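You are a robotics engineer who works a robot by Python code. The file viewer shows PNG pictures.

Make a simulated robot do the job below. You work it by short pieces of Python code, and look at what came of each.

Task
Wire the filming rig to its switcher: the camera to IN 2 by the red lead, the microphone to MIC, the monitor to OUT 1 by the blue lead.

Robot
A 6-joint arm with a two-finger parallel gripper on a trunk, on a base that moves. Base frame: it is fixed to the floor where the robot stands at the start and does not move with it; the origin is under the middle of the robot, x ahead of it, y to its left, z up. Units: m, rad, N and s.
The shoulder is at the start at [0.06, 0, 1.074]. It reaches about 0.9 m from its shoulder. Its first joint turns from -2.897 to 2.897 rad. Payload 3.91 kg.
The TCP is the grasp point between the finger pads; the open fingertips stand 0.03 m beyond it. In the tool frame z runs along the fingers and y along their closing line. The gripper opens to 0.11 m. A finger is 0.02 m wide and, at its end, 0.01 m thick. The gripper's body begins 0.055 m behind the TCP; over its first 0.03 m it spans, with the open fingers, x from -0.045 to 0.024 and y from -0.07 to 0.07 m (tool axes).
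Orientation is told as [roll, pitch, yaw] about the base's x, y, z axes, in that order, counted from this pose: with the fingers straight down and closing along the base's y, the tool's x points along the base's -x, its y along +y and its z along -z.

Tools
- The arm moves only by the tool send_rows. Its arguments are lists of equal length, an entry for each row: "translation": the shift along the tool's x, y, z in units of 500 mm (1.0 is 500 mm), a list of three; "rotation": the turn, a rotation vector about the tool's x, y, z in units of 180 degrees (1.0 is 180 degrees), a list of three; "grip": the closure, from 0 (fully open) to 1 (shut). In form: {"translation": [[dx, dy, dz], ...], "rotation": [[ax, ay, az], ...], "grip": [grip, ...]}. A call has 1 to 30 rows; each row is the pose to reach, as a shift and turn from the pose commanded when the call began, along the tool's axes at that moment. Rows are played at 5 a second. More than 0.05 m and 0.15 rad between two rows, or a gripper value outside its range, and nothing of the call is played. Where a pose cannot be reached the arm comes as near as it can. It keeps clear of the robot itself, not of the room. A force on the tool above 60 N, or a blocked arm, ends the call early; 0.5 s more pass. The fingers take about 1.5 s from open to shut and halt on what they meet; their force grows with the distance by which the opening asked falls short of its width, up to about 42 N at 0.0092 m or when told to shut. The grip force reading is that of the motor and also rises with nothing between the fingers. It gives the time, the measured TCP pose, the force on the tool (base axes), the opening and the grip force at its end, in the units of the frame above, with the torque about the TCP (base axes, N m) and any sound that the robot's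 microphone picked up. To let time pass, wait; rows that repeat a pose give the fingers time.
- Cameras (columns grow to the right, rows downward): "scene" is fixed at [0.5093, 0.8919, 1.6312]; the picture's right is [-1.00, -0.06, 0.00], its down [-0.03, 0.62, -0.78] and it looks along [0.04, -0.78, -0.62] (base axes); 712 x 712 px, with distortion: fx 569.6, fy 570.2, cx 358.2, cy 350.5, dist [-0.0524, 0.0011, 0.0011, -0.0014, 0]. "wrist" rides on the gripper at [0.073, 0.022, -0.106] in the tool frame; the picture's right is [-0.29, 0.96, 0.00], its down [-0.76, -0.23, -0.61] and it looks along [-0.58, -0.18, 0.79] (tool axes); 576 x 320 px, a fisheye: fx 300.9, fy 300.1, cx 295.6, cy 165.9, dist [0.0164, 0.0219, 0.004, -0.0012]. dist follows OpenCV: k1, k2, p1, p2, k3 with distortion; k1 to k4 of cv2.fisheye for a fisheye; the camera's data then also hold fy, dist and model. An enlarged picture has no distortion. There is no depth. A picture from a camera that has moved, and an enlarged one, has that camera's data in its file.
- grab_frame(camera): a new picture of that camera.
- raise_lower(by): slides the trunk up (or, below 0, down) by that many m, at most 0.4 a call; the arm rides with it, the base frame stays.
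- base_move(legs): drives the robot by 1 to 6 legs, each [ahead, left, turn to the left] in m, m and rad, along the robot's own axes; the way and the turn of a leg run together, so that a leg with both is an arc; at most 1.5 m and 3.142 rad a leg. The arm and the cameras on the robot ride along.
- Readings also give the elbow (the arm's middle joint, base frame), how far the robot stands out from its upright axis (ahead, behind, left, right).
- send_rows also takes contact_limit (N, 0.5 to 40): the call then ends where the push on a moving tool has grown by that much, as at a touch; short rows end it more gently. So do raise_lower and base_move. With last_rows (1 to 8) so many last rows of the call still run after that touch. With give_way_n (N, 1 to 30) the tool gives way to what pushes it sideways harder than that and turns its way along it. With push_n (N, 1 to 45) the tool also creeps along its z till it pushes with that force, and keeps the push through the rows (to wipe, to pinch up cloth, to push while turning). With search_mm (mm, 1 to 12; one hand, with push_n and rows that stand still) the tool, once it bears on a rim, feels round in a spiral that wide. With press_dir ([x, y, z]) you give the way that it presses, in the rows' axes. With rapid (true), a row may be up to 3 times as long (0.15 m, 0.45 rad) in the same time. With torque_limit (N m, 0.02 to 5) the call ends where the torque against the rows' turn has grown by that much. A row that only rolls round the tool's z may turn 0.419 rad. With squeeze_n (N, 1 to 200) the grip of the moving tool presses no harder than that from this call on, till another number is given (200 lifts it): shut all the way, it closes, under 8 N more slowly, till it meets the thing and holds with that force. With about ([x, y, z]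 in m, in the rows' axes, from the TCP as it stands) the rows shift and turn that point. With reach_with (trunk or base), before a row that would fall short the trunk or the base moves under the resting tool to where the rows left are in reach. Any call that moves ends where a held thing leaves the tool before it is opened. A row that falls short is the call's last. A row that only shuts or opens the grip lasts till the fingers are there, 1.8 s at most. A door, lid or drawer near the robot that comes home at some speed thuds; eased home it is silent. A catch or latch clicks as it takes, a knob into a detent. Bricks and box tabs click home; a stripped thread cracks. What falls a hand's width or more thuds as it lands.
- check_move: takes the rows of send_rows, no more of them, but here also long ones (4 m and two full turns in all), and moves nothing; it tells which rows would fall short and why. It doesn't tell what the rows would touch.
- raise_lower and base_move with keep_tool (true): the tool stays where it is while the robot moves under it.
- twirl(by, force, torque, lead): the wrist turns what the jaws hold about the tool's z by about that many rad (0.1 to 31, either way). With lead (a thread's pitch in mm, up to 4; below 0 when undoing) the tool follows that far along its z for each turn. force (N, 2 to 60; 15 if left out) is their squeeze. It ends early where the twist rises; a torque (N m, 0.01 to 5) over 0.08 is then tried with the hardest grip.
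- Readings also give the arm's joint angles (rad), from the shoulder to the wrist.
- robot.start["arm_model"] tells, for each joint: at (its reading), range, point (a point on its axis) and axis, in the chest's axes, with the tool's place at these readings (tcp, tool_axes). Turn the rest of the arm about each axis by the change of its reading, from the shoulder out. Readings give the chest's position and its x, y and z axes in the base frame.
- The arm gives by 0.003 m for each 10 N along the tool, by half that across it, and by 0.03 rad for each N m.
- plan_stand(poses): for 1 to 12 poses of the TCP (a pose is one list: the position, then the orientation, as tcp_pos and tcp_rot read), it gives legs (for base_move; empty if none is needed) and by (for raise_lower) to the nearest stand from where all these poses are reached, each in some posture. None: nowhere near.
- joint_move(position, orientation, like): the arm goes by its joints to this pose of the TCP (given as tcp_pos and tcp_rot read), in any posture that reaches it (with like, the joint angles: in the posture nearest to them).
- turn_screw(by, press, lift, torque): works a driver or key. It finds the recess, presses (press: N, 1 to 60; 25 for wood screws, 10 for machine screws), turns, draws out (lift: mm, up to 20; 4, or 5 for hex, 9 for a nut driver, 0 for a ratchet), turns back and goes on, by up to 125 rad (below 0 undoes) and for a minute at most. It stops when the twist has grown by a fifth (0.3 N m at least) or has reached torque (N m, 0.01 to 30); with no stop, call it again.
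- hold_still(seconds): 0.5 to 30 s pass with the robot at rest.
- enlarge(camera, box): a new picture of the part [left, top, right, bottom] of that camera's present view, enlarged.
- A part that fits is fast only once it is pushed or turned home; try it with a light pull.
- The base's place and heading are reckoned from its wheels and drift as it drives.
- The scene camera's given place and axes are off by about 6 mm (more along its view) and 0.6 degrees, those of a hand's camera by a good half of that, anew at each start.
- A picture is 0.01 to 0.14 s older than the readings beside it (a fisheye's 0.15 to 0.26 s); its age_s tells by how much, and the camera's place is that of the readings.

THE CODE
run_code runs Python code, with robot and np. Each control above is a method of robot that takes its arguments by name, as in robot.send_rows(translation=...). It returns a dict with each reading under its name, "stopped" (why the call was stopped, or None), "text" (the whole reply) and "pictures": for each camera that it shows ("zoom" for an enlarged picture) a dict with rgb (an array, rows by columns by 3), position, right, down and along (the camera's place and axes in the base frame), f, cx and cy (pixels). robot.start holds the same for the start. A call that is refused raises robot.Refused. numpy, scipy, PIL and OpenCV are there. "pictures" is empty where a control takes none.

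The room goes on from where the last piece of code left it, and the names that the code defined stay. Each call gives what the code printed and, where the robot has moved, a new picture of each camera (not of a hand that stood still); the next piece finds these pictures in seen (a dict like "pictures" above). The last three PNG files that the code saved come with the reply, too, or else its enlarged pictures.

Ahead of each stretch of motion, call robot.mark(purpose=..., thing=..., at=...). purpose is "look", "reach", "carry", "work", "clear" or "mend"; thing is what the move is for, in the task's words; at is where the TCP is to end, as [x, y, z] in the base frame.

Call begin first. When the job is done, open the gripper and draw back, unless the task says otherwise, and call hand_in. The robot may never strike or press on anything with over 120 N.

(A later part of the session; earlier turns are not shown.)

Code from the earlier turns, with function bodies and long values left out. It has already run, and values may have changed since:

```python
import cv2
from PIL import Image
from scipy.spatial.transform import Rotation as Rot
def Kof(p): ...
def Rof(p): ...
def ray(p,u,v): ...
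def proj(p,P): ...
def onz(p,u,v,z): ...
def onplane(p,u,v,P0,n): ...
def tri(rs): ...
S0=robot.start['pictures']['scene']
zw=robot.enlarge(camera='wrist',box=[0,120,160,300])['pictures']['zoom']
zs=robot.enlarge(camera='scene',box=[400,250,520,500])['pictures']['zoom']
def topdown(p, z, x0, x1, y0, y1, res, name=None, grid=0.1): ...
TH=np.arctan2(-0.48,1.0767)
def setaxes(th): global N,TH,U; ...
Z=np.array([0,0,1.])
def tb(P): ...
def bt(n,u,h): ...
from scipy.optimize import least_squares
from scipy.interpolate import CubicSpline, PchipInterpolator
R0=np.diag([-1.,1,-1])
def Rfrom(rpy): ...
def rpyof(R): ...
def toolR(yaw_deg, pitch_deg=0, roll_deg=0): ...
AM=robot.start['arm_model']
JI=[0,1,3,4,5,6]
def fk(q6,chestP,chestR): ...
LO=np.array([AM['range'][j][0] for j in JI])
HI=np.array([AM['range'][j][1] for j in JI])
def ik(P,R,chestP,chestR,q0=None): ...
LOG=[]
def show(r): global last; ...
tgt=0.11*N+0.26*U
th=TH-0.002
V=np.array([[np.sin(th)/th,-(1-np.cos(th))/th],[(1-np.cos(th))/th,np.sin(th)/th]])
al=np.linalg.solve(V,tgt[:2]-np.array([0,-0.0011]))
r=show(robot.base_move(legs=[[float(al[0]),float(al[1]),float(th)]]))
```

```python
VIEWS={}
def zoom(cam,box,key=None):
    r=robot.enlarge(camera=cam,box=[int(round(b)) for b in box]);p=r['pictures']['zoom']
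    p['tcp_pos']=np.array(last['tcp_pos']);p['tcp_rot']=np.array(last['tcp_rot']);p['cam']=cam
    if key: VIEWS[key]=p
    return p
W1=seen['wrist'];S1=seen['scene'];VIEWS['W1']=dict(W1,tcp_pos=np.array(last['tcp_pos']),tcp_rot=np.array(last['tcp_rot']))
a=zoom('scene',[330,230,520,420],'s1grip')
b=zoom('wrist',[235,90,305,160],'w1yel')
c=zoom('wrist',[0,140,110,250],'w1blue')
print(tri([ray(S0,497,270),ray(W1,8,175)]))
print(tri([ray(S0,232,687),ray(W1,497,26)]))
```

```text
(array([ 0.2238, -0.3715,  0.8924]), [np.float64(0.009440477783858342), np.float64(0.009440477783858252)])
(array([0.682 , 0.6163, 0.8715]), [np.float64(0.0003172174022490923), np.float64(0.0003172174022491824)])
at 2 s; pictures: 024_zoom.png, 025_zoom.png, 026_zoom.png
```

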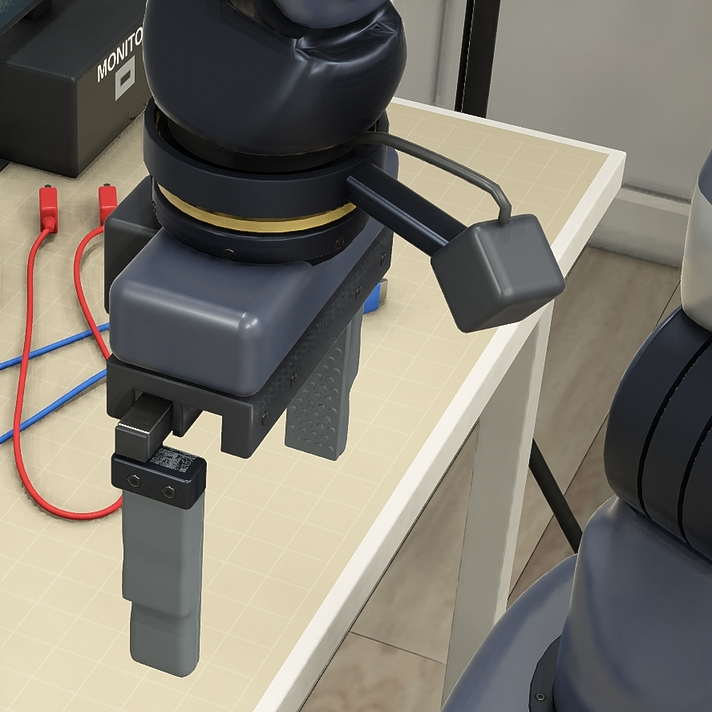

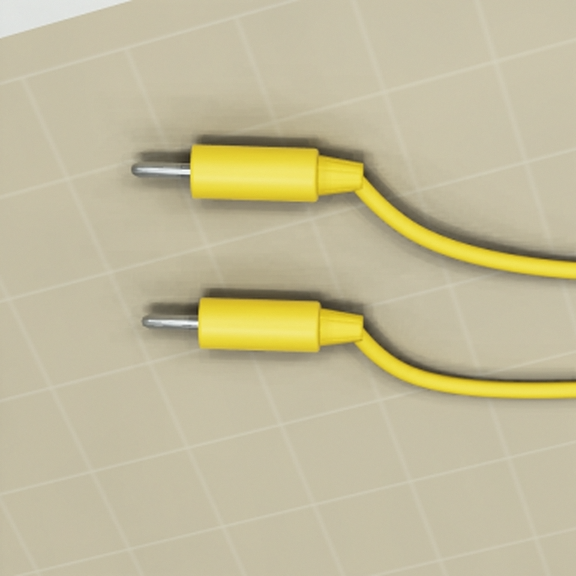

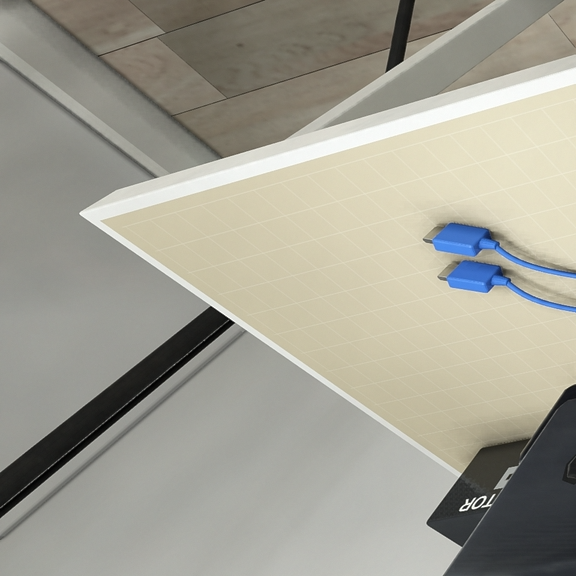

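```python
sy=zoom('scene',[300,410,380,490],'s1yel')
sc=zoom('scene',[200,655,256,711],'s1corner')
wc=zoom('wrist',[465,5,525,65],'w1corner')
print(tri([ray(sy,383,224),ray(b,142,321)]))
print(tri([ray(sy,517,326),ray(b,131,169)]))
print(tri([ray(a,626,152),ray(c,79,213)]))
print(tri([ray(zs,461,58),ray(zw,149,114),ray(c,79,213)]))
Rt=Rfrom(last['tcp_rot']);Pt=np.array(last['tcp_pos'])
for y in (0.055,0.065,-0.055,-0.065):
    print(y,proj(a,[Pt+Rt@np.array([x,y,0.03]) for x in (-0.01,0.01)]).round(0).tolist(),proj(W1,[Pt+Rt@np.array([x,y,0.03]) for x in (-0.01,0.01)]).round(0).tolist())
```

```text
(array([0.575 , 0.185 , 0.8714]), [np.float64(0.0019525310711297858), np.float64(0.00195253107112962)])
(array([0.5461, 0.2126, 0.8736]), [np.float64(0.00185230363032081), np.float64(0.0018523036303208845)])
(array([ 0.228 , -0.351 ,  0.9062]), [np.float64(0.0071479535358470875), np.float64(0.007147953535846971)])
(array([ 0.2037, -0.4484,  0.8515]), [np.float64(0.00902743268895838), np.float64(0.0015577995783672086), np.float64(0.007653227294759721)])
0.055 [[150.0, 648.0], [208.0, 669.0]] [[403.0, 113.0], [398.0, 78.0]]
0.065 [[136.0, 668.0], [194.0, 689.0]] [[420.0, 109.0], [417.0, 74.0]]
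-0.055 [[291.0, 454.0], [344.0, 471.0]] [[210.0, 162.0], [195.0, 134.0]]
-0.065 [[302.0, 439.0], [354.0, 455.0]] [[196.0, 166.0], [180.0, 139.0]]
at 2 s; pictures: 027_zoom.png, 028_zoom.png, 029_zoom.png
```

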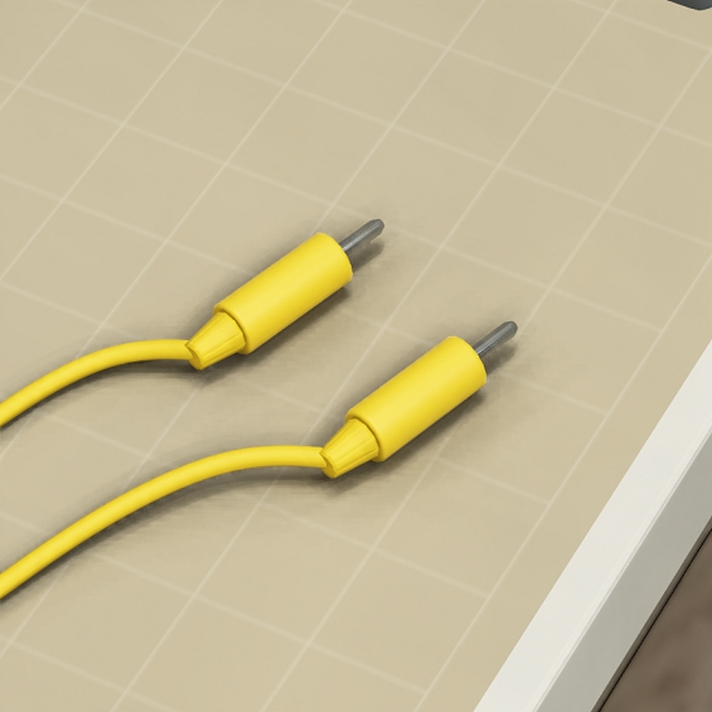

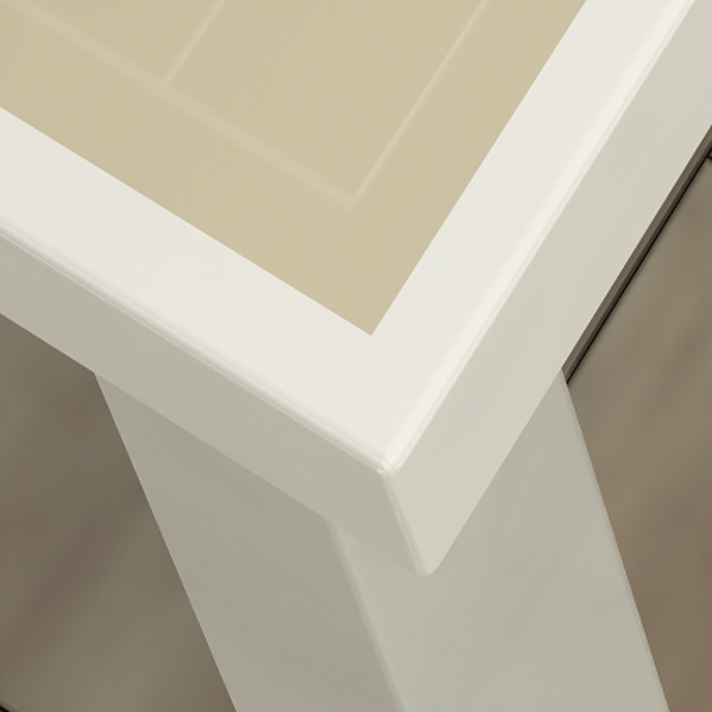

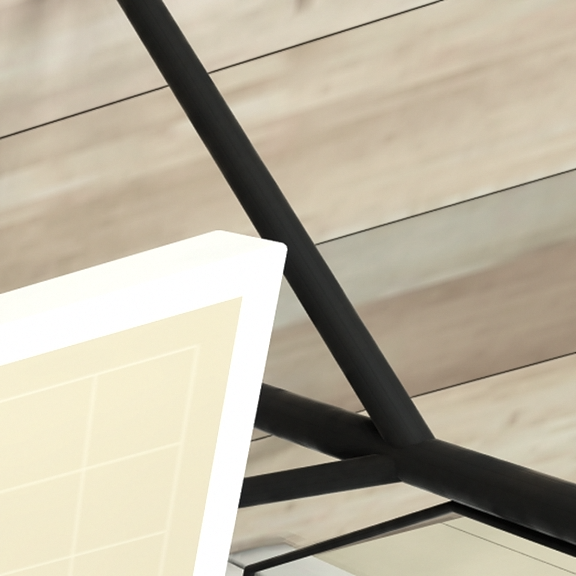

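```python
zw['tcp_pos']=np.array(robot.start['tcp_pos']);zw['tcp_rot']=np.array(robot.start['tcp_rot']);zw['cam']='wrist';zw['old']=True
zs['cam']='scene'
CAL=np.zeros(15)
def corr(p,x=None):
    x=CAL if x is None else x
    q=dict(p);R=Rof(p);P=np.array(p['position'],float)
    if p['cam']=='scene':
        R=Rot.from_rotvec(x[3:6]).as_matrix()@R;P=P+x[0:3]
    else:
        Rt=Rfrom(p['tcp_rot']);R=Rot.from_rotvec(Rt@x[9:12]).as_matrix()@R;P=P+Rt@x[6:9]
        if p.get('old'):
            D=Rot.from_rotvec([0,0,x[14]]).as_matrix();R=D@R;P=D@P+np.array([x[12],x[13],0])
    q['position']=P;q['right'],q['down'],q['along']=R.T
    return q
OBS={'matL':[(sc,372,335),(wc,242,297)],
     'matR':[(a,609,153),(c,100,220),(zw,166,125)],
     'y1':[(sy,383,224),(b,142,321)],'y2':[(sy,517,326),(b,131,169)],
     'y1b':[(sy,195,356),(b,363,328)],'y2b':[(sy,329,463),(b,363,177)]}
HT={'matL':0,'matR':0,'y1':0.0065,'y2':0.0065,'y1b':0.0065,'y2b':0.0065}
KN=[(a,Pt+Rt@np.array([-0.01,0.065,0.03]),129,662),(a,Pt+Rt@np.array([0.01,0.065,0.03]),189,683),(a,Pt+Rt@np.array([-0.01,-0.055,0.03]),285,448),(a,Pt+Rt@np.array([0.01,-0.055,0.03]),339,465)]
def angres(p,P,u,v):
    o,d=ray(p,u,v);e=P-o;e/=np.linalg.norm(e);return np.cross(d,e)
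names=list(OBS)
def f(x):
    r=[x[0:3]/0.008,x[3:6]/0.009,x[6:9]/0.002,x[9:12]/0.004,x[12:14]/0.005,x[14:15]/0.01]
    for i,n in enumerate(names):
        P=x[16+3*i:19+3*i]
        for p,u,v in OBS[n]: r.append(angres(corr(p,x),P,u,v)/0.001)
        r.append([(P[2]-x[15]-HT[n])/0.001])
    for p,P,u,v in KN: r.append(angres(corr(p,x),P,u,v)/0.002)
    return np.concatenate(r)
x0=np.r_[np.zeros(15),0.865,np.concatenate([onz(OBS[n][0][0],*OBS[n][0][1:],0.865) for n in names])]
s=least_squares(f,x0);print(s.cost,s.x[:16]);print(s.x[16:].reshape(-1,3))
C=np.linalg.inv(s.jac.T@s.jac);print('sd z',np.sqrt(C[15,15]))
CAL=s.x[:15].copy();ZT=s.x[15];d=s.x[16:19]-s.x[19:22];setaxes(np.arctan2(-d[0],d[1]));print(np.degrees(TH))
S0['cam']='scene';Sc=corr(S0)
for n,(u,v) in dict(c1=(497,270),c2=(232,687),swA=(172,453),swB=(277,348),camA=(72,552),camB=(133,492),micA=(304,324),micB=(327,302),monA=(350,277),monB=(375,253)).items(): print(n,tb(onz(Sc,u,v,ZT)))
for n,(u,v) in dict(R1=(343,286),R2=(359,285.5),B1=(416,301),B2=(426,309),Y1=(332,442),Y2=(347,455)).items():
    print(n,tb(onz(Sc,u,v,ZT+0.01)))
```

```text
2.753758552525175 [ 0.0016 -0.0004 -0.      0.0029 -0.0036 -0.0099  0.     -0.0003 -0.0001
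  0.0015 -0.0001 -0.004   0.0002  0.0042  0.0041  0.8649]
[[ 0.6898  0.6078  0.8648]
 [ 0.2191 -0.4186  0.8649]
 [ 0.5738  0.1859  0.8714]
 [ 0.5454  0.2121  0.8714]
 [ 0.6087  0.2234  0.8715]
 [ 0.5803  0.2497  0.8716]]
sd z 0.004460098685394975
-24.63631232408782
c1 [ 0.3656 -0.2966  0.    ]
c2 [ 0.3664  0.8438 -0.    ]
swA [0.6961 0.5794 0.    ]
swB [0.6967 0.2437 0.    ]
camA [0.6978 0.8031 0.    ]
camB [0.6962 0.6753 0.    ]
micA [0.6909 0.1413 0.    ]
micB [0.6888 0.0387 0.    ]
monA [ 0.6935 -0.0886  0.    ]
monB [ 0.6914 -0.2317  0.    ]
R1 [ 0.6811 -0.0284  0.01  ]
R2 [ 0.6467 -0.0485  0.01  ]
B1 [ 0.4936 -0.0488  0.01  ]
B2 [ 0.4597 -0.0283  0.01  ]
Y1 [0.452  0.4345 0.01  ]
Y2 [0.4141 0.449  0.01  ]
at 2 s; pictures: none, as the robot has not moved
```

```python
def cur(): return np.array(last['tcp_pos']),Rfrom(last['tcp_rot'])
GRIP=0.0
def g_of(op): return float(np.clip(1-op/0.11,0,1))
def rows_from(poses,grips,start=None):
    P0,Rr=cur() if start is None else start
    return dict(translation=[(Rr.T@(P-P0)/0.5).tolist() for P,R in poses],
                rotation=[(Rot.from_matrix(Rr.T@R).as_rotvec()/np.pi).tolist() for P,R in poses],grip=[float(g) for g in grips])
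def plan(wps,v=0.2,w=0.65,nmin=3,ramp=0.3,start=None):
    # wps: (P,R[,grip]); smooth shape-keeping spline, eased timing
    P0,Rr=cur() if start is None else start
    Ps=[P0]+[np.array(x[0]) for x in wps];Rs=[Rr]+[x[1] for x in wps];G=[GRIP]
    for x in wps: G.append(x[2] if len(x)>2 else G[-1])
    d=[max(np.linalg.norm(Ps[i+1]-Ps[i])/v,Rot.from_matrix(Rs[i].T@Rs[i+1]).magnitude()/w,1e-3) for i in range(len(wps))]
    s=np.r_[0,np.cumsum(d)]
    T=np.array([[p@N,p@U,p[2]] for p in Ps]);fp=PchipInterpolator(s,T)
    rv=np.array([Rot.from_matrix(R@Rs[len(Rs)//2].T).as_rotvec() for R in Rs]);fr=PchipInterpolator(s,rv);fg=PchipInterpolator(s,G)
    ss=np.linspace(0,s[-1],600);PP=fp(ss);RR=Rot.from_rotvec(fr(ss))
    dt=np.maximum(np.linalg.norm(np.diff(PP,axis=0),axis=1)/v,(RR[:-1].inv()*RR[1:]).magnitude()/w)+1e-7
    tt=np.r_[0,np.cumsum(dt)];tr=min(0.7,max(tt[-1],0.2));TT=tt[-1]+tr
    n=max(nmin,int(np.ceil(TT/0.2)));k=np.linspace(0,1,2001);fr_=min(0.5,tr/TT)
    vel=np.minimum(1,np.minimum(k,1-k)/fr_);vel=np.sin(vel*np.pi/2)**1.5;c_=np.cumsum(vel);c_/=c_[-1]
    si=np.interp(np.interp(np.arange(1,n+1)/n,k,c_)*tt[-1],tt,ss)
    poses=[(q[0]*N+q[1]*U+q[2]*Z,Rot.from_rotvec(fr(x)).as_matrix()@Rs[len(Rs)//2]) for q,x in zip(fp(si),si)]
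    return poses,np.clip(fg(si),0,1)
def qnow(): return np.array([last['joint angles'][j] for j in JI])
def chest(): return np.array(last['chest position']),np.array(last['chest axes']).T
def preview(poses,every=3):
    q=qnow();cP,cR=chest()
    for i,(P,R) in enumerate(poses):
        q,e=ik(P,R,cP,cR,q)
        if i%every==0 or i==len(poses)-1:
            pts=fk(q,cP,cR)[2];print(i,tb(P).round(3),q.round(2),'err %.4f'%e,'wrist',tb(pts[4]).round(2),'elbow',tb(pts[2]).round(2))
def run(poses,grips,**kw):
    global GRIP
    assert len(poses)<=30,len(poses)
    r=robot.send_rows(**rows_from(poses,grips),**kw);GRIP=float(grips[-1]);show(r)
    extra=[l for l in r['text'].split('\n') if l.split(':')[0] not in ('clock','tcp_pos','tcp_rot','contact_force','ft_torque','opening','grasp_force','joint angles','elbow','trunk travel left (down, up)','robot x, y, heading','stands out','chest position','chest axes')]
    if extra: print(extra)
    return r
def go(wps,v=0.2,w=0.65,nmin=3,**kw):
    p,g=plan(wps,v,w,nmin);return run(p,g,**kw)
zr=zoom('scene',[336,270,366,300],'s1red');zc=corr(zr)
f1=onz(zc,234,273,ZT+0.021);r1=onz(zc,237,354,ZT+0.021);print(tb(f1),tb(r1))
dd=tb(f1)-tb(r1);yawR1=np.degrees(np.arctan2(dd[1],dd[0]));print(yawR1,np.linalg.norm(dd))
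cR1=(tb(f1)+tb(r1))/2
Rg=toolR(yawR1,15)
tip=bt(cR1[0],cR1[1],0.011)
Ph=tip-Rg[:,2]*(0.03+0.075)
p,g=plan([(bt(0.52,0.2,0.24),toolR(-40,10),g_of(0.07)),(Ph,Rg,g_of(0.032))])
preview(p);print(robot.check_move(**rows_from(p,g))['text'])
```

```text
[ 0.6872 -0.0397  0.021 ] [ 0.6748 -0.0178  0.021 ]
-60.3922129988589 0.025104566337001463
0 [0.297 0.531 0.334] [-1.11 -0.03  1.61 -0.    1.56  1.12] err 0.0000 wrist [0.3  0.53 0.54] elbow [0.15 0.23 0.57]
3 [0.347 0.455 0.322] [-0.84 -0.13  1.73 -0.04  1.52  1.02] err 0.0000 wrist [0.34 0.46 0.53] elbow [0.12 0.21 0.57]
6 [0.41  0.36  0.298] [-0.42 -0.15  1.82 -0.07  1.41  0.82] err 0.0000 wrist [0.39 0.37 0.5 ] elbow [0.09 0.23 0.57]
9 [0.474 0.267 0.266] [-0.06 -0.02  1.82 -0.09  1.23  0.66] err 0.0000 wrist [0.45 0.28 0.47] elbow [0.13 0.26 0.57]
12 [0.537 0.175 0.229] [ 0.19  0.2   1.72 -0.11  1.07  0.61] err 0.0000 wrist [0.51 0.2  0.43] elbow [0.21 0.26 0.57]
15 [0.599 0.089 0.18 ] [ 0.34  0.46  1.54 -0.14  0.95  0.64] err 0.0000 wrist [0.57 0.12 0.38] elbow [0.3  0.22 0.55]
18 [0.656 0.011 0.125] [ 0.43  0.73  1.31 -0.18  0.9   0.7 ] err 0.0000 wrist [0.63 0.06 0.32] elbow [0.37 0.17 0.5 ]
20 [ 0.668 -0.005  0.112] [ 0.45  0.79  1.25 -0.19  0.9   0.72] err 0.0000 wrist [0.64 0.04 0.31] elbow [0.38 0.16 0.49]
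every row is in reach
at 2 s; pictures: scene, wrist, 030_zoom.png
```

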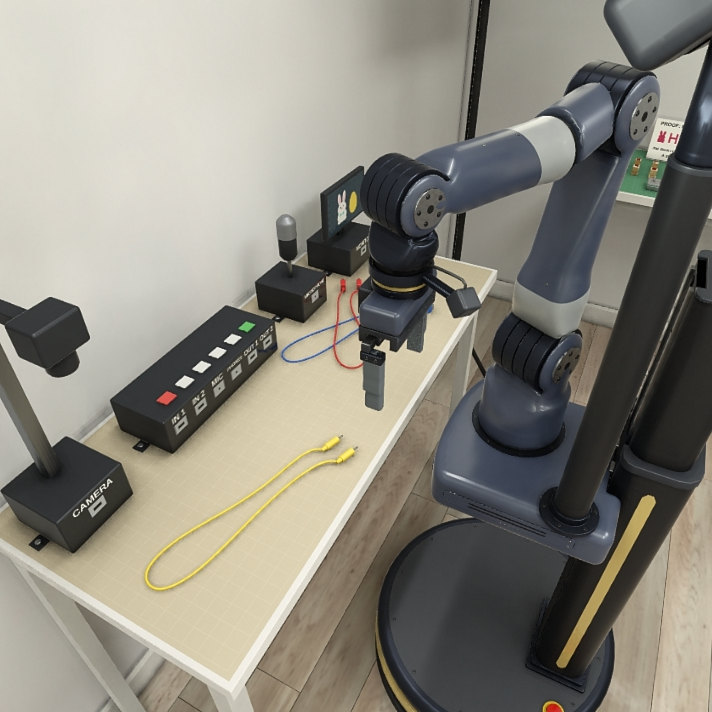

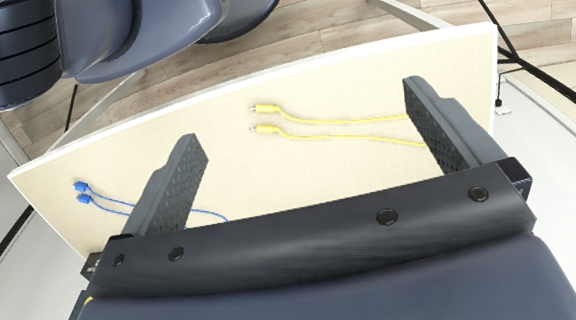

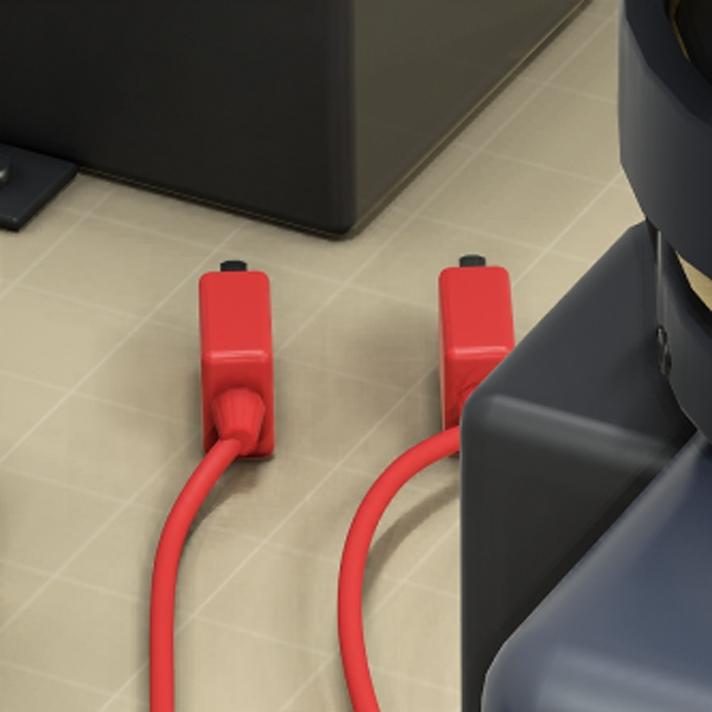

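```python
robot.mark(purpose='reach',thing='red lead, first plug',at=(tip-Rg[:,2]*0.03).tolist())
r=run(p,g)
def wz(P,half=40,key=None,cam='wrist'):
    pic=robot.grab_frame(camera=cam)['pictures'][cam];pic.update(cam=cam,tcp_pos=np.array(last['tcp_pos']),tcp_rot=np.array(last['tcp_rot']))
    u,v=proj(corr(pic),P)[0];H,W=pic['rgb'].shape[:2]
    u=np.clip(u,half,W-half);v=np.clip(v,half,H-half)
    return zoom(cam,[u-half,v-half,u+half,v+half],key)
w2=wz(bt(0.665,-0.04,0.012),65,'w2red')
w2b=wz(bt(*cR1[:2],0.015),30,'w2R1')
```

```text
t 7.6 stop None | tb [ 0.6685 -0.0053  0.1124] rpy [ -0.3 -15.  -84.9] F(n,u,z) [ 0.4 -0.6 -0.6] T [-0.01, 0.04, 0.01] open 0.032 gf 0.0 q [0.449, 0.787, 0.0, 1.246, -0.195, 0.904, 0.717]
["joints allow a turn about the tool's z of: [2.269, -3.665]"]
at 8 s; pictures: scene, wrist, 035_zoom.png, 037_zoom.png
```

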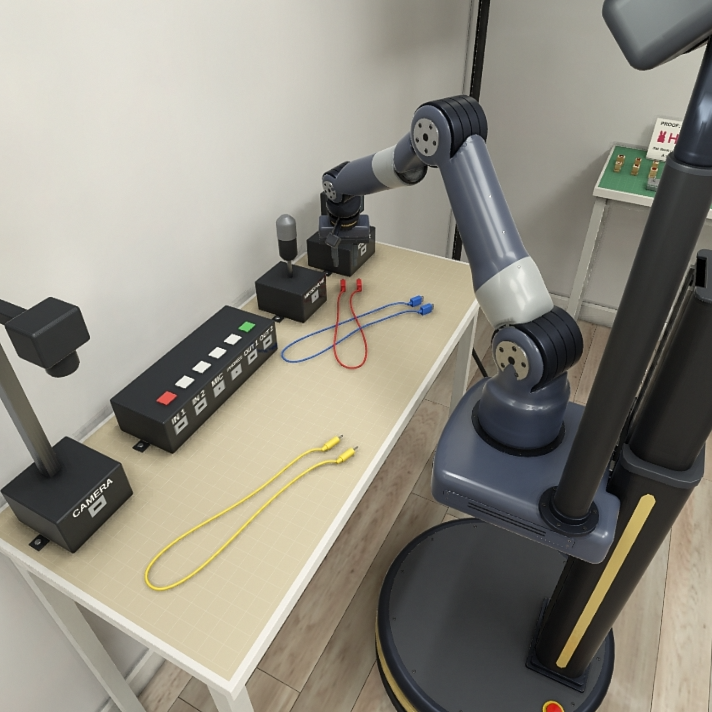

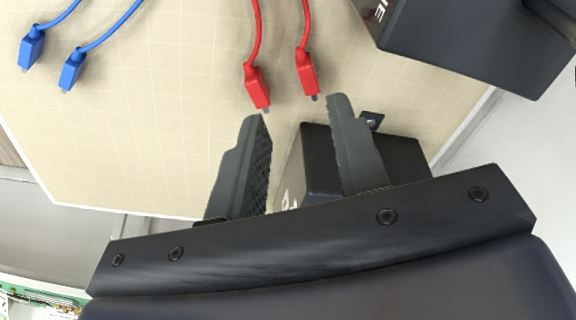

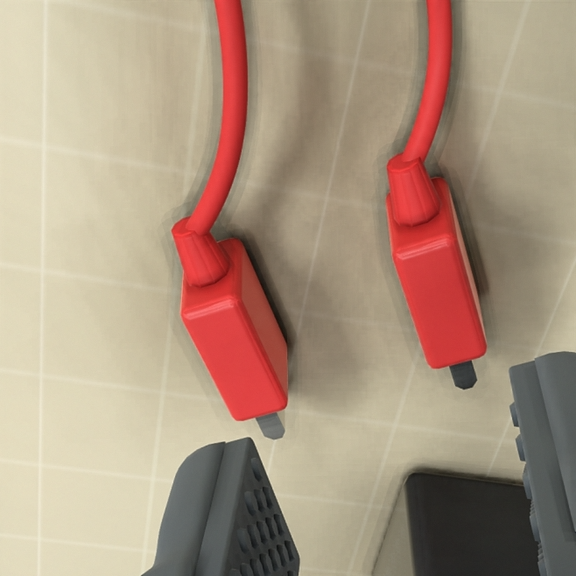

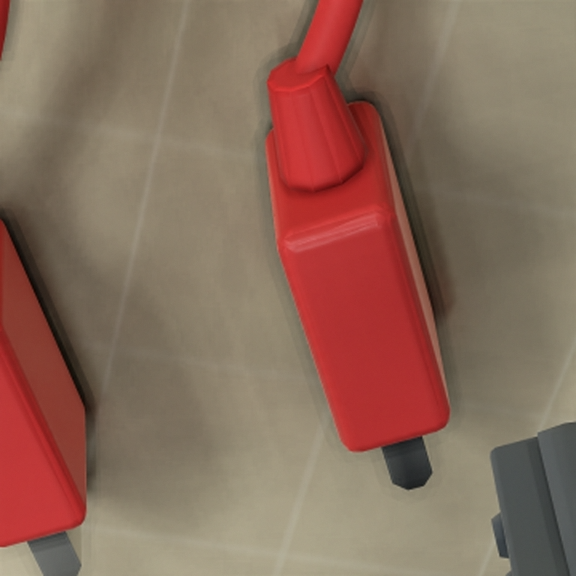

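```python
t1=zoom('wrist',[304,86,326,108]);t2=zoom('wrist',[250,92,278,120]);t3=zoom('wrist',[12,25,92,105],'w2blue')
```

```text
at 8 s; pictures: 039_zoom.png, 040_zoom.png, 041_zoom.png
```

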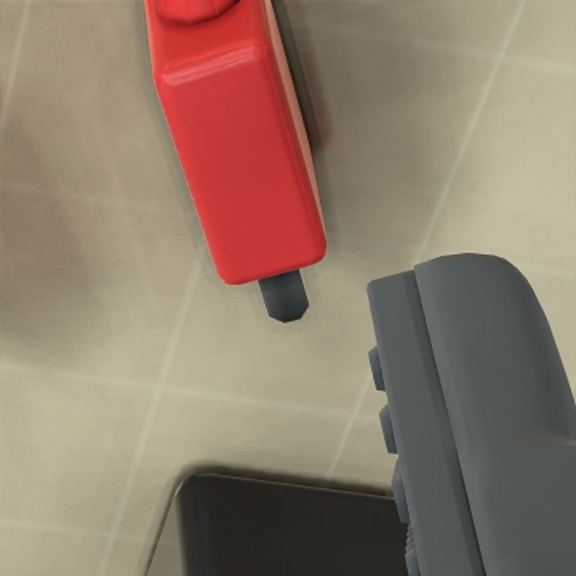

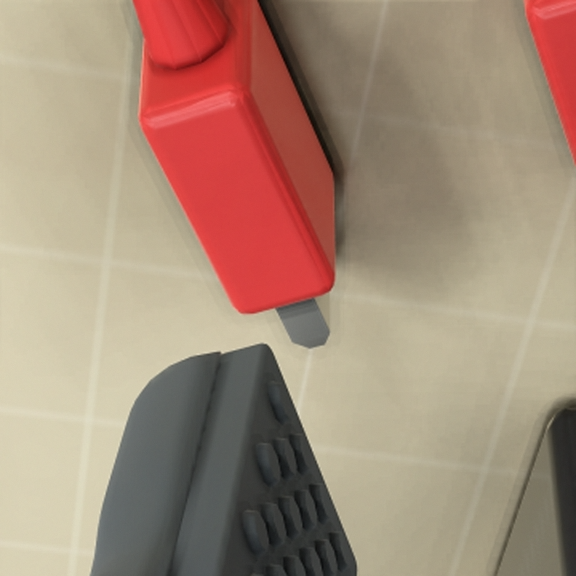

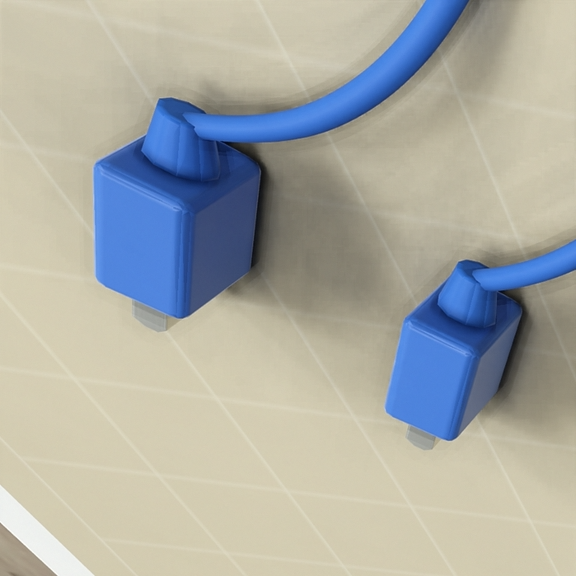

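```python
def crop(p,box,s=6):
    im=p['rgb'][box[1]:box[3],box[0]:box[2]];return cv2.resize(im,None,fx=s,fy=s,interpolation=cv2.INTER_CUBIC)
Image.fromarray(np.hstack([crop(w2b,(360,410,460,510)),crop(t2,(255,270,355,370))])).save('c.png')
OBS.update({'R1tip':[(w2b,416,487),(zr,234,261)],'R1f':[(w2b,398,441),(zr,234,272)],'R1r':[(w2b,334,233),(zr,237,357)],
 'R2tip':[(w2,277,438),(zr,472,255)],'R2f':[(w2,261,414),(zr,475,268)],'R2r':[(w2,211,308),(zr,478,353)],
 'monc':[(w2,411,470),(zr,345,238)]})
for n in ['R1tip','R1f','R1r','R2tip','R2f','R2r','monc']:
    P,e=tri([ray(corr(p),u,v) for p,u,v in OBS[n]]);print(n,tb(P),np.round(e,4), tb(onz(corr(OBS[n][0][0]),*OBS[n][0][1:],ZT+0.021)))
```

```text
R1tip [ 0.6992 -0.0548  0.011 ] [0.0032 0.0032] [ 0.6982 -0.0448  0.021 ]
R1f [ 0.6943 -0.0461  0.015 ] [0.0031 0.0031] [ 0.6947 -0.0395  0.021 ]
R1r [ 0.6814 -0.0235  0.0147] [0.0031 0.0031] [ 0.6823 -0.0176  0.021 ]
R2tip [ 0.6653 -0.0778  0.008 ] [0.0028 0.0028] [ 0.6648 -0.0633  0.021 ]
R2f [ 0.6605 -0.0692  0.0114] [0.003 0.003] [ 0.6609 -0.0579  0.021 ]
R2r [ 0.6475 -0.0451  0.012 ] [0.0029 0.0029] [ 0.6488 -0.0359  0.021 ]
monc [ 0.6997 -0.0955 -0.0074] [0.0031 0.0031] [ 0.6927 -0.067   0.021 ]
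at 8 s; pictures: c.png
```

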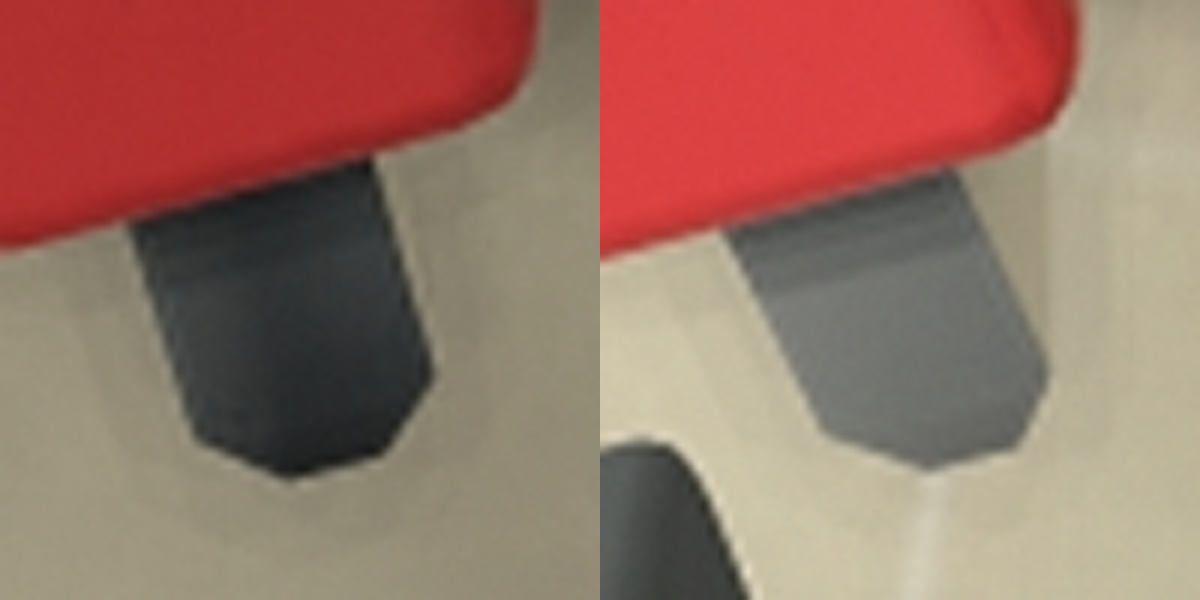

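```python
HT.update({'R1f':'top','R1r':'top','R2f':'top','R2r':'top','R1tip':None,'R2tip':None,'monc':0.0})
FING=[(t1,+1,0.032,368,283),(t2,-1,0.032,266,345)]
def BA(verbose=True):
    global CAL,ZT,PTS,FP
    names=list(OBS);views=[]
    for n in names:
        for o in OBS[n]:
            if o[0]['cam']=='wrist':
                k=tuple(np.round(o[0]['tcp_pos'],4))
                if k not in views: views.append(k)
    nv=len(views);base=20+6*nv
    def cv(p,x):
        q=corr(p,x)
        if p['cam']=='wrist':
            i=views.index(tuple(np.round(p['tcp_pos'],4)));e=x[20+6*i:26+6*i];D=Rot.from_rotvec(e[3:]).as_matrix()
            q['position']=D@(q['position']-p['tcp_pos'])+p['tcp_pos']+e[:3];q['right'],q['down'],q['along']=(D@Rof(q)).T
        return q
    def f(x):
        r=[x[0:3]/0.008,x[3:6]/0.009,x[6:9]/0.0025,x[9:12]/0.005,x[12:14]/0.005,x[14:15]/0.01,[(x[16]-0.021)/0.002],x[17:20]/0.001]
        for i in range(nv): r+= [x[20+6*i:23+6*i]/0.0005,x[23+6*i:26+6*i]/0.002]
        for i,n in enumerate(names):
            P=x[base+3*i:base+3+3*i]
            for p,u,v in OBS[n]: r.append(angres(cv(p,x),P,u,v)/(0.0007 if p['cam']=='scene' else 0.0015))
            h=HT.get(n)
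            if h is not None: r.append([(P[2]-x[15]-(x[16] if h=='top' else h))/0.0007])
        for p,P,u,v in KN: r.append(angres(corr(p,x),P,u,v)/0.003)
        for p,sg,op,u,v in FING:
            P=p['tcp_pos']+Rfrom(p['tcp_rot'])@np.array([0.01+x[17],sg*(op/2+x[18]),0.03+x[19]]);r.append(angres(corr(p,x),P,u,v)/0.0015)
        return np.concatenate(r)
    x0=np.r_[CAL,ZT,0.021,np.zeros(3+6*nv),np.concatenate([tri([ray(corr(p),u,v) for p,u,v in OBS[n]])[0] for n in names])]
    s=least_squares(f,x0);C=np.linalg.inv(s.jac.T@s.jac)
    CAL=s.x[:15].copy();ZT=s.x[15];PTS=dict(zip(names,s.x[base:].reshape(-1,3)));FP=s.x[17:20]
    print('cost',s.cost,'n',len(s.fun)-len(s.x),'\nscene',s.x[:6],'\nhand',s.x[6:12],'\ndrift',s.x[12:15],'ZT',ZT,'+-',np.sqrt(C[15,15]).round(4),'plug w',s.x[16],'fing',FP)
    if verbose:
        for n in names: print(n,tb(PTS[n]))
BA()
```

```text
cost 4.205480000836436 n 70 
scene [-0.0022  0.0036  0.0048  0.0047 -0.0063 -0.0037] 
hand [-0.0007 -0.0009  0.0003  0.0005 -0.0006 -0.0081] 
drift [0.0004 0.0015 0.002 ] ZT 0.8600237637989802 +- 0.0033 plug w 0.020050899780868662 fing [ 0.0001  0.0008 -0.0001]
matL [ 0.3746  0.8436 -0.0001]
matR [ 0.3808 -0.2951  0.    ]
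y1 [0.4481 0.4075 0.0065]
y2 [0.4108 0.4195 0.0065]
y1b [0.4642 0.4566 0.0066]
y2b [0.4269 0.4684 0.0066]
R1tip [ 0.7019 -0.053   0.0164]
R1f [ 0.697  -0.0447  0.0201]
R1r [ 0.684  -0.0222  0.02  ]
R2tip [ 0.6667 -0.0723  0.0168]
R2f [ 0.6621 -0.0639  0.02  ]
R2r [ 0.6496 -0.0412  0.02  ]
monc [ 0.7014 -0.0913  0.    ]
at 8 s; pictures: none, as the robot has not moved
```

```python
cR1=tb((PTS['R1f']+PTS['R1r'])/2);yawR1=-60.0
Rg=toolR(yawR1,5)
tip=bt(cR1[0],cR1[1],0.012)
r=go([(tip-Rg[:,2]*(0.03+0.022),Rg)],v=0.1)
w3=wz(bt(0.675,-0.045,0.015),75,'w3red')
w3b=wz(bt(*cR1[:2],0.015),42,'w3R1')
s3=wz(bt(0.69,-0.03,0.10),55,'s3',cam='scene')
for n in ['R1f','R1r','R1tip','R2f','R2r','R2tip','monc']: print(n,proj(corr(w3),PTS[n]).round(0),proj(corr(w3b),PTS[n]).round(0))
```

```text
t 9.2 stop None | tb [ 0.687  -0.0286  0.0656] rpy [  0.2  -5.1 -84.8] F(n,u,z) [-0.4  0.4  0.1] T [0.04, 0.03, 0.01] open 0.032 gf 0.1 q [0.506, 0.993, 0.0, 1.014, -0.049, 1.058, 0.574]
["joints allow a turn about the tool's z of: [2.443, -3.491]"]
R1f [[431. 347.]] [[332. 447.]]
R1r [[384. 209.]] [[246. 194.]]
R1tip [[445. 378.]] [[359. 505.]]
R2f [[204. 401.]] [[-86. 548.]]
R2r [[138. 274.]] [[-207.  313.]]
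R2tip [[226. 430.]] [[-44. 602.]]
monc [[390. 475.]] [[257. 683.]]
at 9 s; pictures: scene, wrist, 044_zoom.png, 046_zoom.png, 048_zoom.png
```

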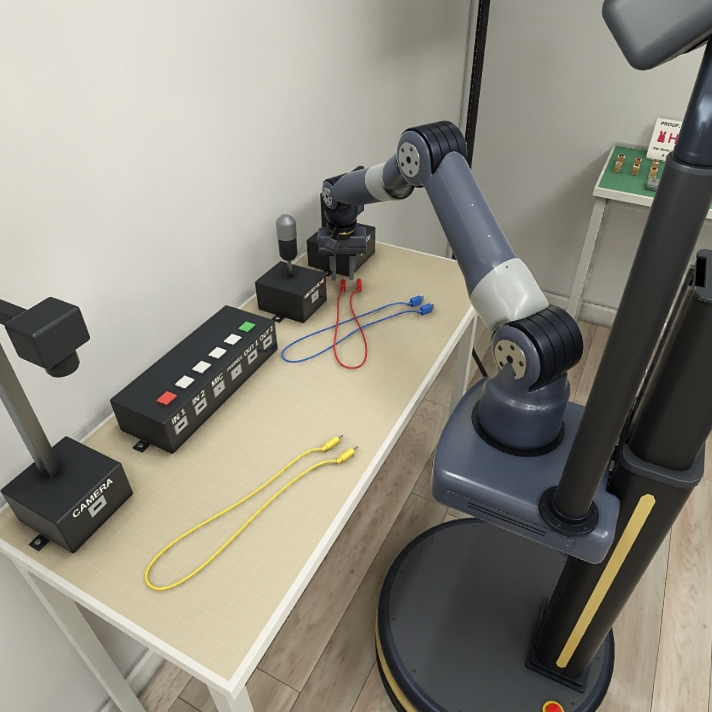

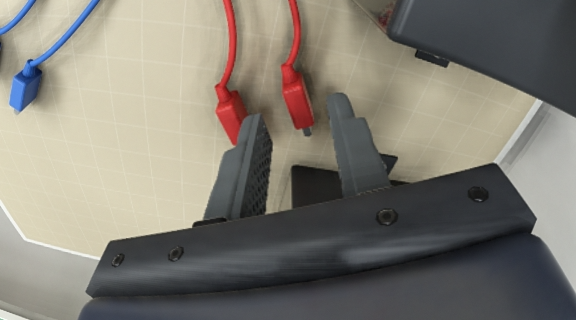

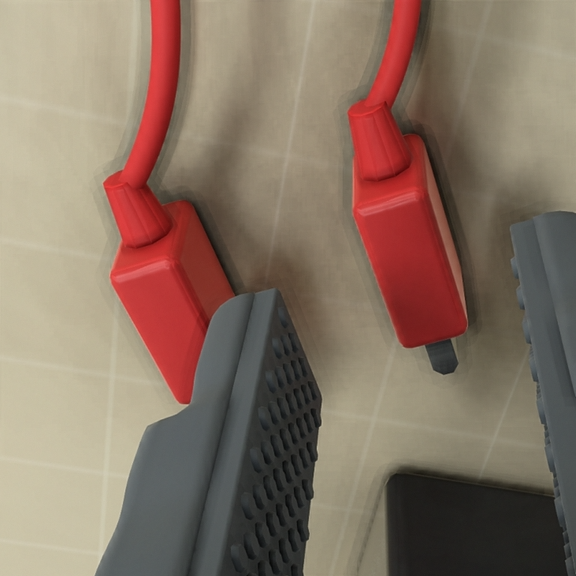

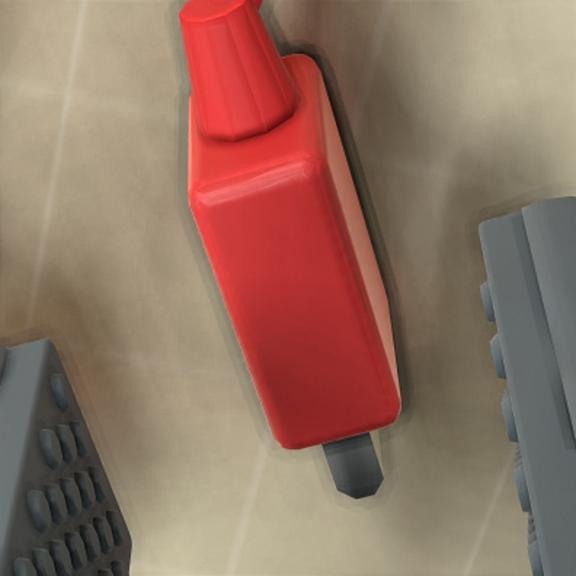

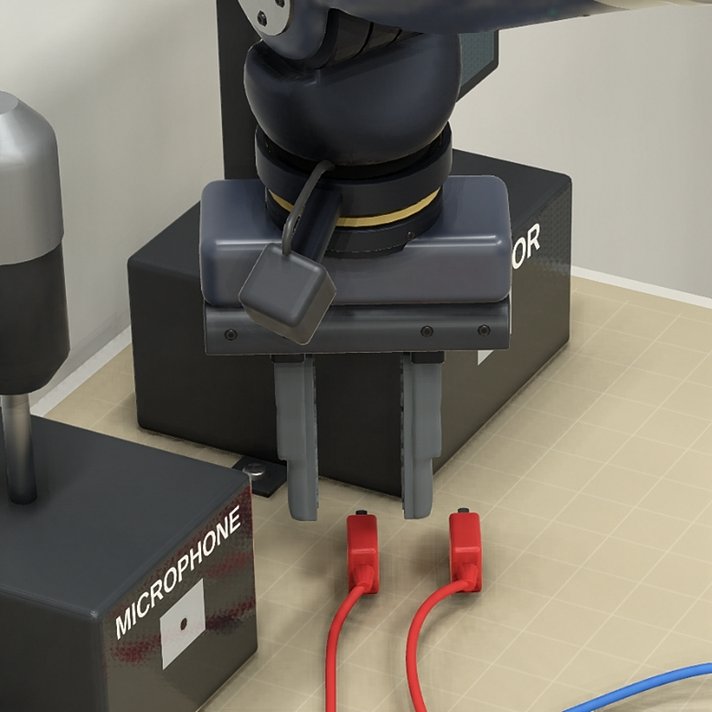

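```python
OBS['R1tip'].append((w3b,366,496));OBS['R1f'].append((w3b,343,438));OBS['R1r'].append((w3b,256,190));OBS['monc'].append((w3,392,474));OBS['R2r'].append((w3,143,270))
Pc,Rc=cur()
KN+=[(s3,Pc+Rc@np.array([0.01,0.0168,0.03]),317,520),(s3,Pc+Rc@np.array([0.01,-0.0168,0.03]),404,518)]
BA()
def tmap(p,n0,n1,u0,u1,res,h=0.0):
    ns=np.arange(n1,n0,-res);us=np.arange(u1,u0,-res);A,B=np.meshgrid(ns,us,indexing='ij')
    P=A.reshape(-1,1)*N+B.reshape(-1,1)*U+(ZT+h)*Z
    uv=proj(corr(p),P).reshape(A.shape+(2,)).astype(np.float32)
    return cv2.remap(np.ascontiguousarray(p['rgb']),uv[...,0],uv[...,1],cv2.INTER_LINEAR)
sm=zoom('scene',[180,330,420,570],'smat')
wm=zoom('wrist',[40,0,240,200],'w3mat')
m1=tmap(sm,0.40,0.68,0.25,0.75,0.0005);m2=tmap(wm,0.40,0.70,-0.25,0.05,0.0005)
Image.fromarray(m1).save('m1.png');Image.fromarray(m2).save('m2.png')
```

```text
cost 6.367584075043705 n 91 
scene [-0.0025  0.004   0.0055  0.005  -0.0064 -0.0032] 
hand [-0.0007 -0.001  -0.0001 -0.0001 -0.0001 -0.0086] 
drift [0.0005 0.0014 0.0021] ZT 0.859889661510926 +- 0.0027 plug w 0.019975757150499825 fing [ 0.0001  0.0008 -0.0002]
matL [ 0.3744  0.8442 -0.    ]
matR [ 0.381  -0.2949  0.    ]
y1 [0.4481 0.4077 0.0065]
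y2 [0.4108 0.4196 0.0065]
y1b [0.4642 0.4568 0.0066]
y2b [0.4269 0.4686 0.0066]
R1tip [ 0.702 -0.052  0.017]
R1f [ 0.6975 -0.0442  0.02  ]
R1r [ 0.6845 -0.0221  0.0199]
R2tip [ 0.667  -0.072   0.0169]
R2f [ 0.6624 -0.0637  0.02  ]
R2r [ 0.6498 -0.0409  0.0199]
monc [ 0.7017 -0.0913  0.    ]
at 9 s; pictures: m1.png, m2.png
```

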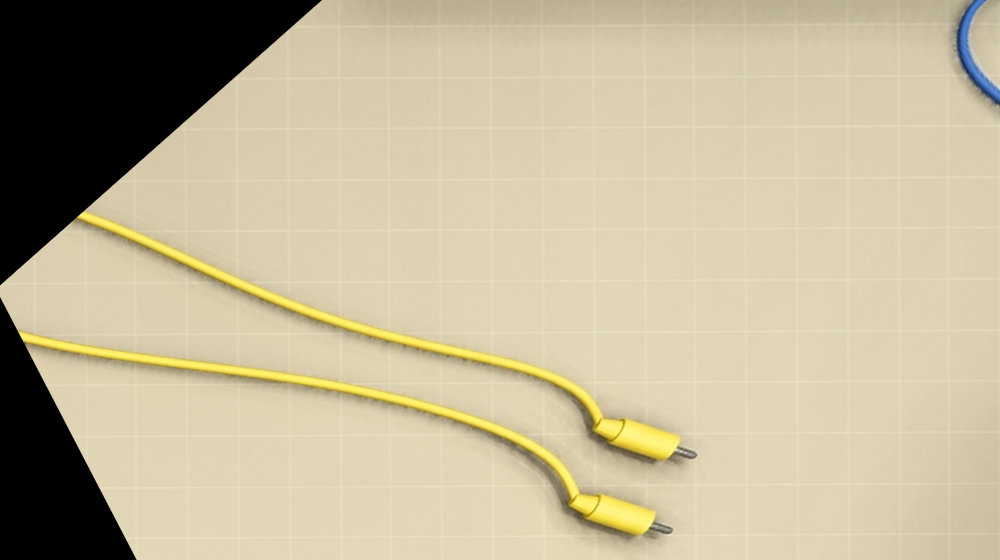

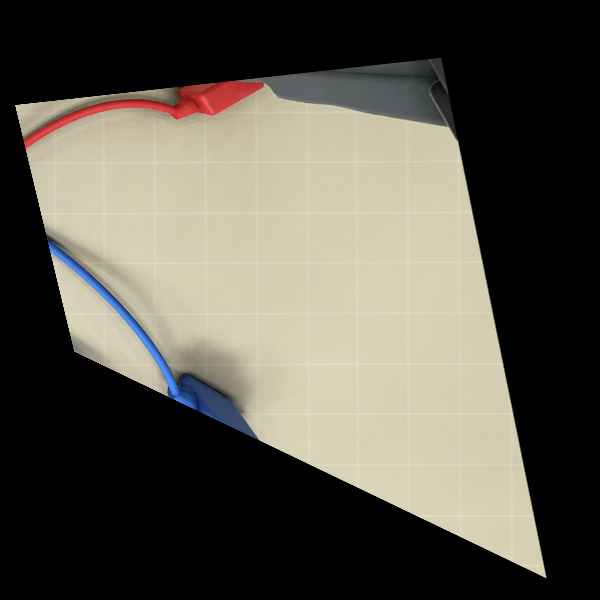

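```python
from scipy.ndimage import map_coordinates
GR=dict(n0=0.68-26*0.0005,u0=0.75-492*0.0005,p=0.0254,th=TH+0.004)
def gaxes(G): return np.array([np.cos(G['th']),np.sin(G['th']),0]),np.array([-np.sin(G['th']),np.cos(G['th']),0])
GR['O']=GR['n0']*N+GR['u0']*U
def gridmeas(p,win=0.005,minc=1.6):
    q=corr(p);gn,gu=gaxes(GR);O=GR['O']+ZT*Z;H,W=p['rgb'].shape[:2];im=p['rgb'].astype(float);gray=im.mean(2);out=[]
    ts=np.arange(-win-0.002,win+0.002+1e-9,0.0001);ss=np.linspace(-0.008,0.008,17)
    for kind,(e1,e2) in enumerate([(gn,gu),(gu,gn)]):
        I,J=(np.arange(-11,8),np.arange(-32,14)+0.5) if kind==0 else (np.arange(-31,14),np.arange(-11,7)+0.5)
        II,JJ=np.meshgrid(I,J,indexing='ij');Cs=O+II.reshape(-1,1)*GR['p']*e1+JJ.reshape(-1,1)*GR['p']*e2
        front=((Cs-q['position'])@q['along'])>0.03;uv=proj(q,Cs)
        ok=front&(uv[:,0]>5)&(uv[:,0]<W-5)&(uv[:,1]>5)&(uv[:,1]<H-5)
        for i,Cc in zip(II.ravel()[ok],Cs[ok]):
            PP=Cc+ts[:,None,None]*e1+ss[None,:,None]*e2;uv=proj(q,PP.reshape(-1,3))
            if uv.min()<1 or uv[:,0].max()>W-2 or uv[:,1].max()>H-2: continue
            col=np.array([map_coordinates(im[...,k],[uv[:,1],uv[:,0]],order=1) for k in range(3)]).T
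            rg=col[:,0]/(col[:,1]+1);bg=col[:,2]/(col[:,1]+1)
            if col.mean(1).min()<70 or rg.max()>1.15 or rg.min()<0.97 or bg.min()<0.66 or bg.max()>0.95: continue
            g_=col.mean(1).reshape(len(ts),-1)
            if g_.max()-g_.min()>45 or g_.max()>250: continue
            pr=g_.mean(1);from scipy.ndimage import gaussian_filter1d as gf
            rdg=gf(pr,3)-gf(pr,14);k=20+np.argmax(rdg[20:-20])
            if rdg[k]<minc or k in(20,len(ts)-21): continue
            dk=0.5*(rdg[k-1]-rdg[k+1])/(rdg[k-1]-2*rdg[k]+rdg[k+1])
            Pm=Cc+(ts[k]+dk*1e-4)*e1;u,v=proj(q,Pm)[0];out.append((kind,i,u,v))
    return np.array(out).reshape(-1,4)
def rays(p,uv):
    m=p.get('model')
    if m=='fisheye': xy=cv2.fisheye.undistortPoints(uv.reshape(-1,1,2).astype(float),Kof(p),np.array(p['dist'],float))[:,0]
    elif m=='radial': xy=cv2.undistortPoints(uv.reshape(-1,1,2).astype(float),Kof(p),np.array(p['dist'],float))[:,0]
    else: xy=np.c_[(uv[:,0]-p['cx'])/p['f'],(uv[:,1]-p['cy'])/p.get('fy',p['f'])]
    return np.c_[xy,np.ones(len(xy))]@Rof(p).T
def gridres(q,M,O,th,pitch,zt):
    d=rays(q,M[:,2:]);P=q['position']+d*((zt-q['position'][2])/d[:,2])[:,None]
    gn=np.array([np.cos(th),np.sin(th),0]);gu=np.array([-np.sin(th),np.cos(th),0])
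    return np.where(M[:,0]==0,(P-O)@gn,(P-O)@gu)-M[:,1]*pitch
GV=[sm,sy,sc,wm,w3,w2,t3,b,wc,c,zoom('scene',[330,240,490,400]),zoom('scene',[60,490,260,690]),zoom('scene',[200,400,380,580]),zoom('wrist',[300,0,500,200]),zoom('wrist',[150,0,330,180])]
GM=[]
for p in GV:
    M=gridmeas(p);GM.append(M)
    if len(M): e=gridres(corr(p),M,GR['O'],GR['th'],GR['p'],ZT);print(p['cam'],len(M),[ (round(np.median(e[M[:,0]==k])*1e3,1),round(np.std(e[M[:,0]==k])*1e3,1)) for k in (0,1) if (M[:,0]==k).any()])
    else: print(p['cam'],0)
Image.fromarray(np.zeros((8,8,3),np.uint8)).save('n.png')
```

```text
scene 420 [(np.float64(-0.4), np.float64(0.5)), (np.float64(0.8), np.float64(0.4))]
scene 41 [(np.float64(-1.2), np.float64(0.3)), (np.float64(1.0), np.float64(0.3))]
scene 1 [(np.float64(1.8), np.float64(0.0))]
wrist 82 [(np.float64(1.0), np.float64(0.3)), (np.float64(2.5), np.float64(0.4))]
wrist 0
wrist 10 [(np.float64(-0.0), np.float64(0.1)), (np.float64(1.8), np.float64(0.3))]
wrist 14 [(np.float64(0.6), np.float64(0.3)), (np.float64(1.9), np.float64(0.1))]
wrist 28 [(np.float64(-1.7), np.float64(0.2)), (np.float64(0.9), np.float64(0.3))]
wrist 7 [(np.float64(-2.1), np.float64(0.1)), (np.float64(1.8), np.float64(0.1))]
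wrist 234 [(np.float64(-1.8), np.float64(0.3)), (np.float64(0.8), np.float64(0.5))]
scene 345 [(np.float64(-0.3), np.float64(0.3)), (np.float64(1.9), np.float64(0.7))]
scene 139 [(np.float64(-0.6), np.float64(0.6)), (np.float64(1.4), np.float64(0.5))]
scene 220 [(np.float64(-0.8), np.float64(0.5)), (np.float64(0.8), np.float64(0.3))]
wrist 20 [(np.float64(-0.8), np.float64(0.2)), (np.float64(2.8), np.float64(0.1))]
wrist 16 [(np.float64(0.6), np.float64(0.0)), (np.float64(2.4), np.float64(0.1))]
at 9 s; pictures: n.png
```

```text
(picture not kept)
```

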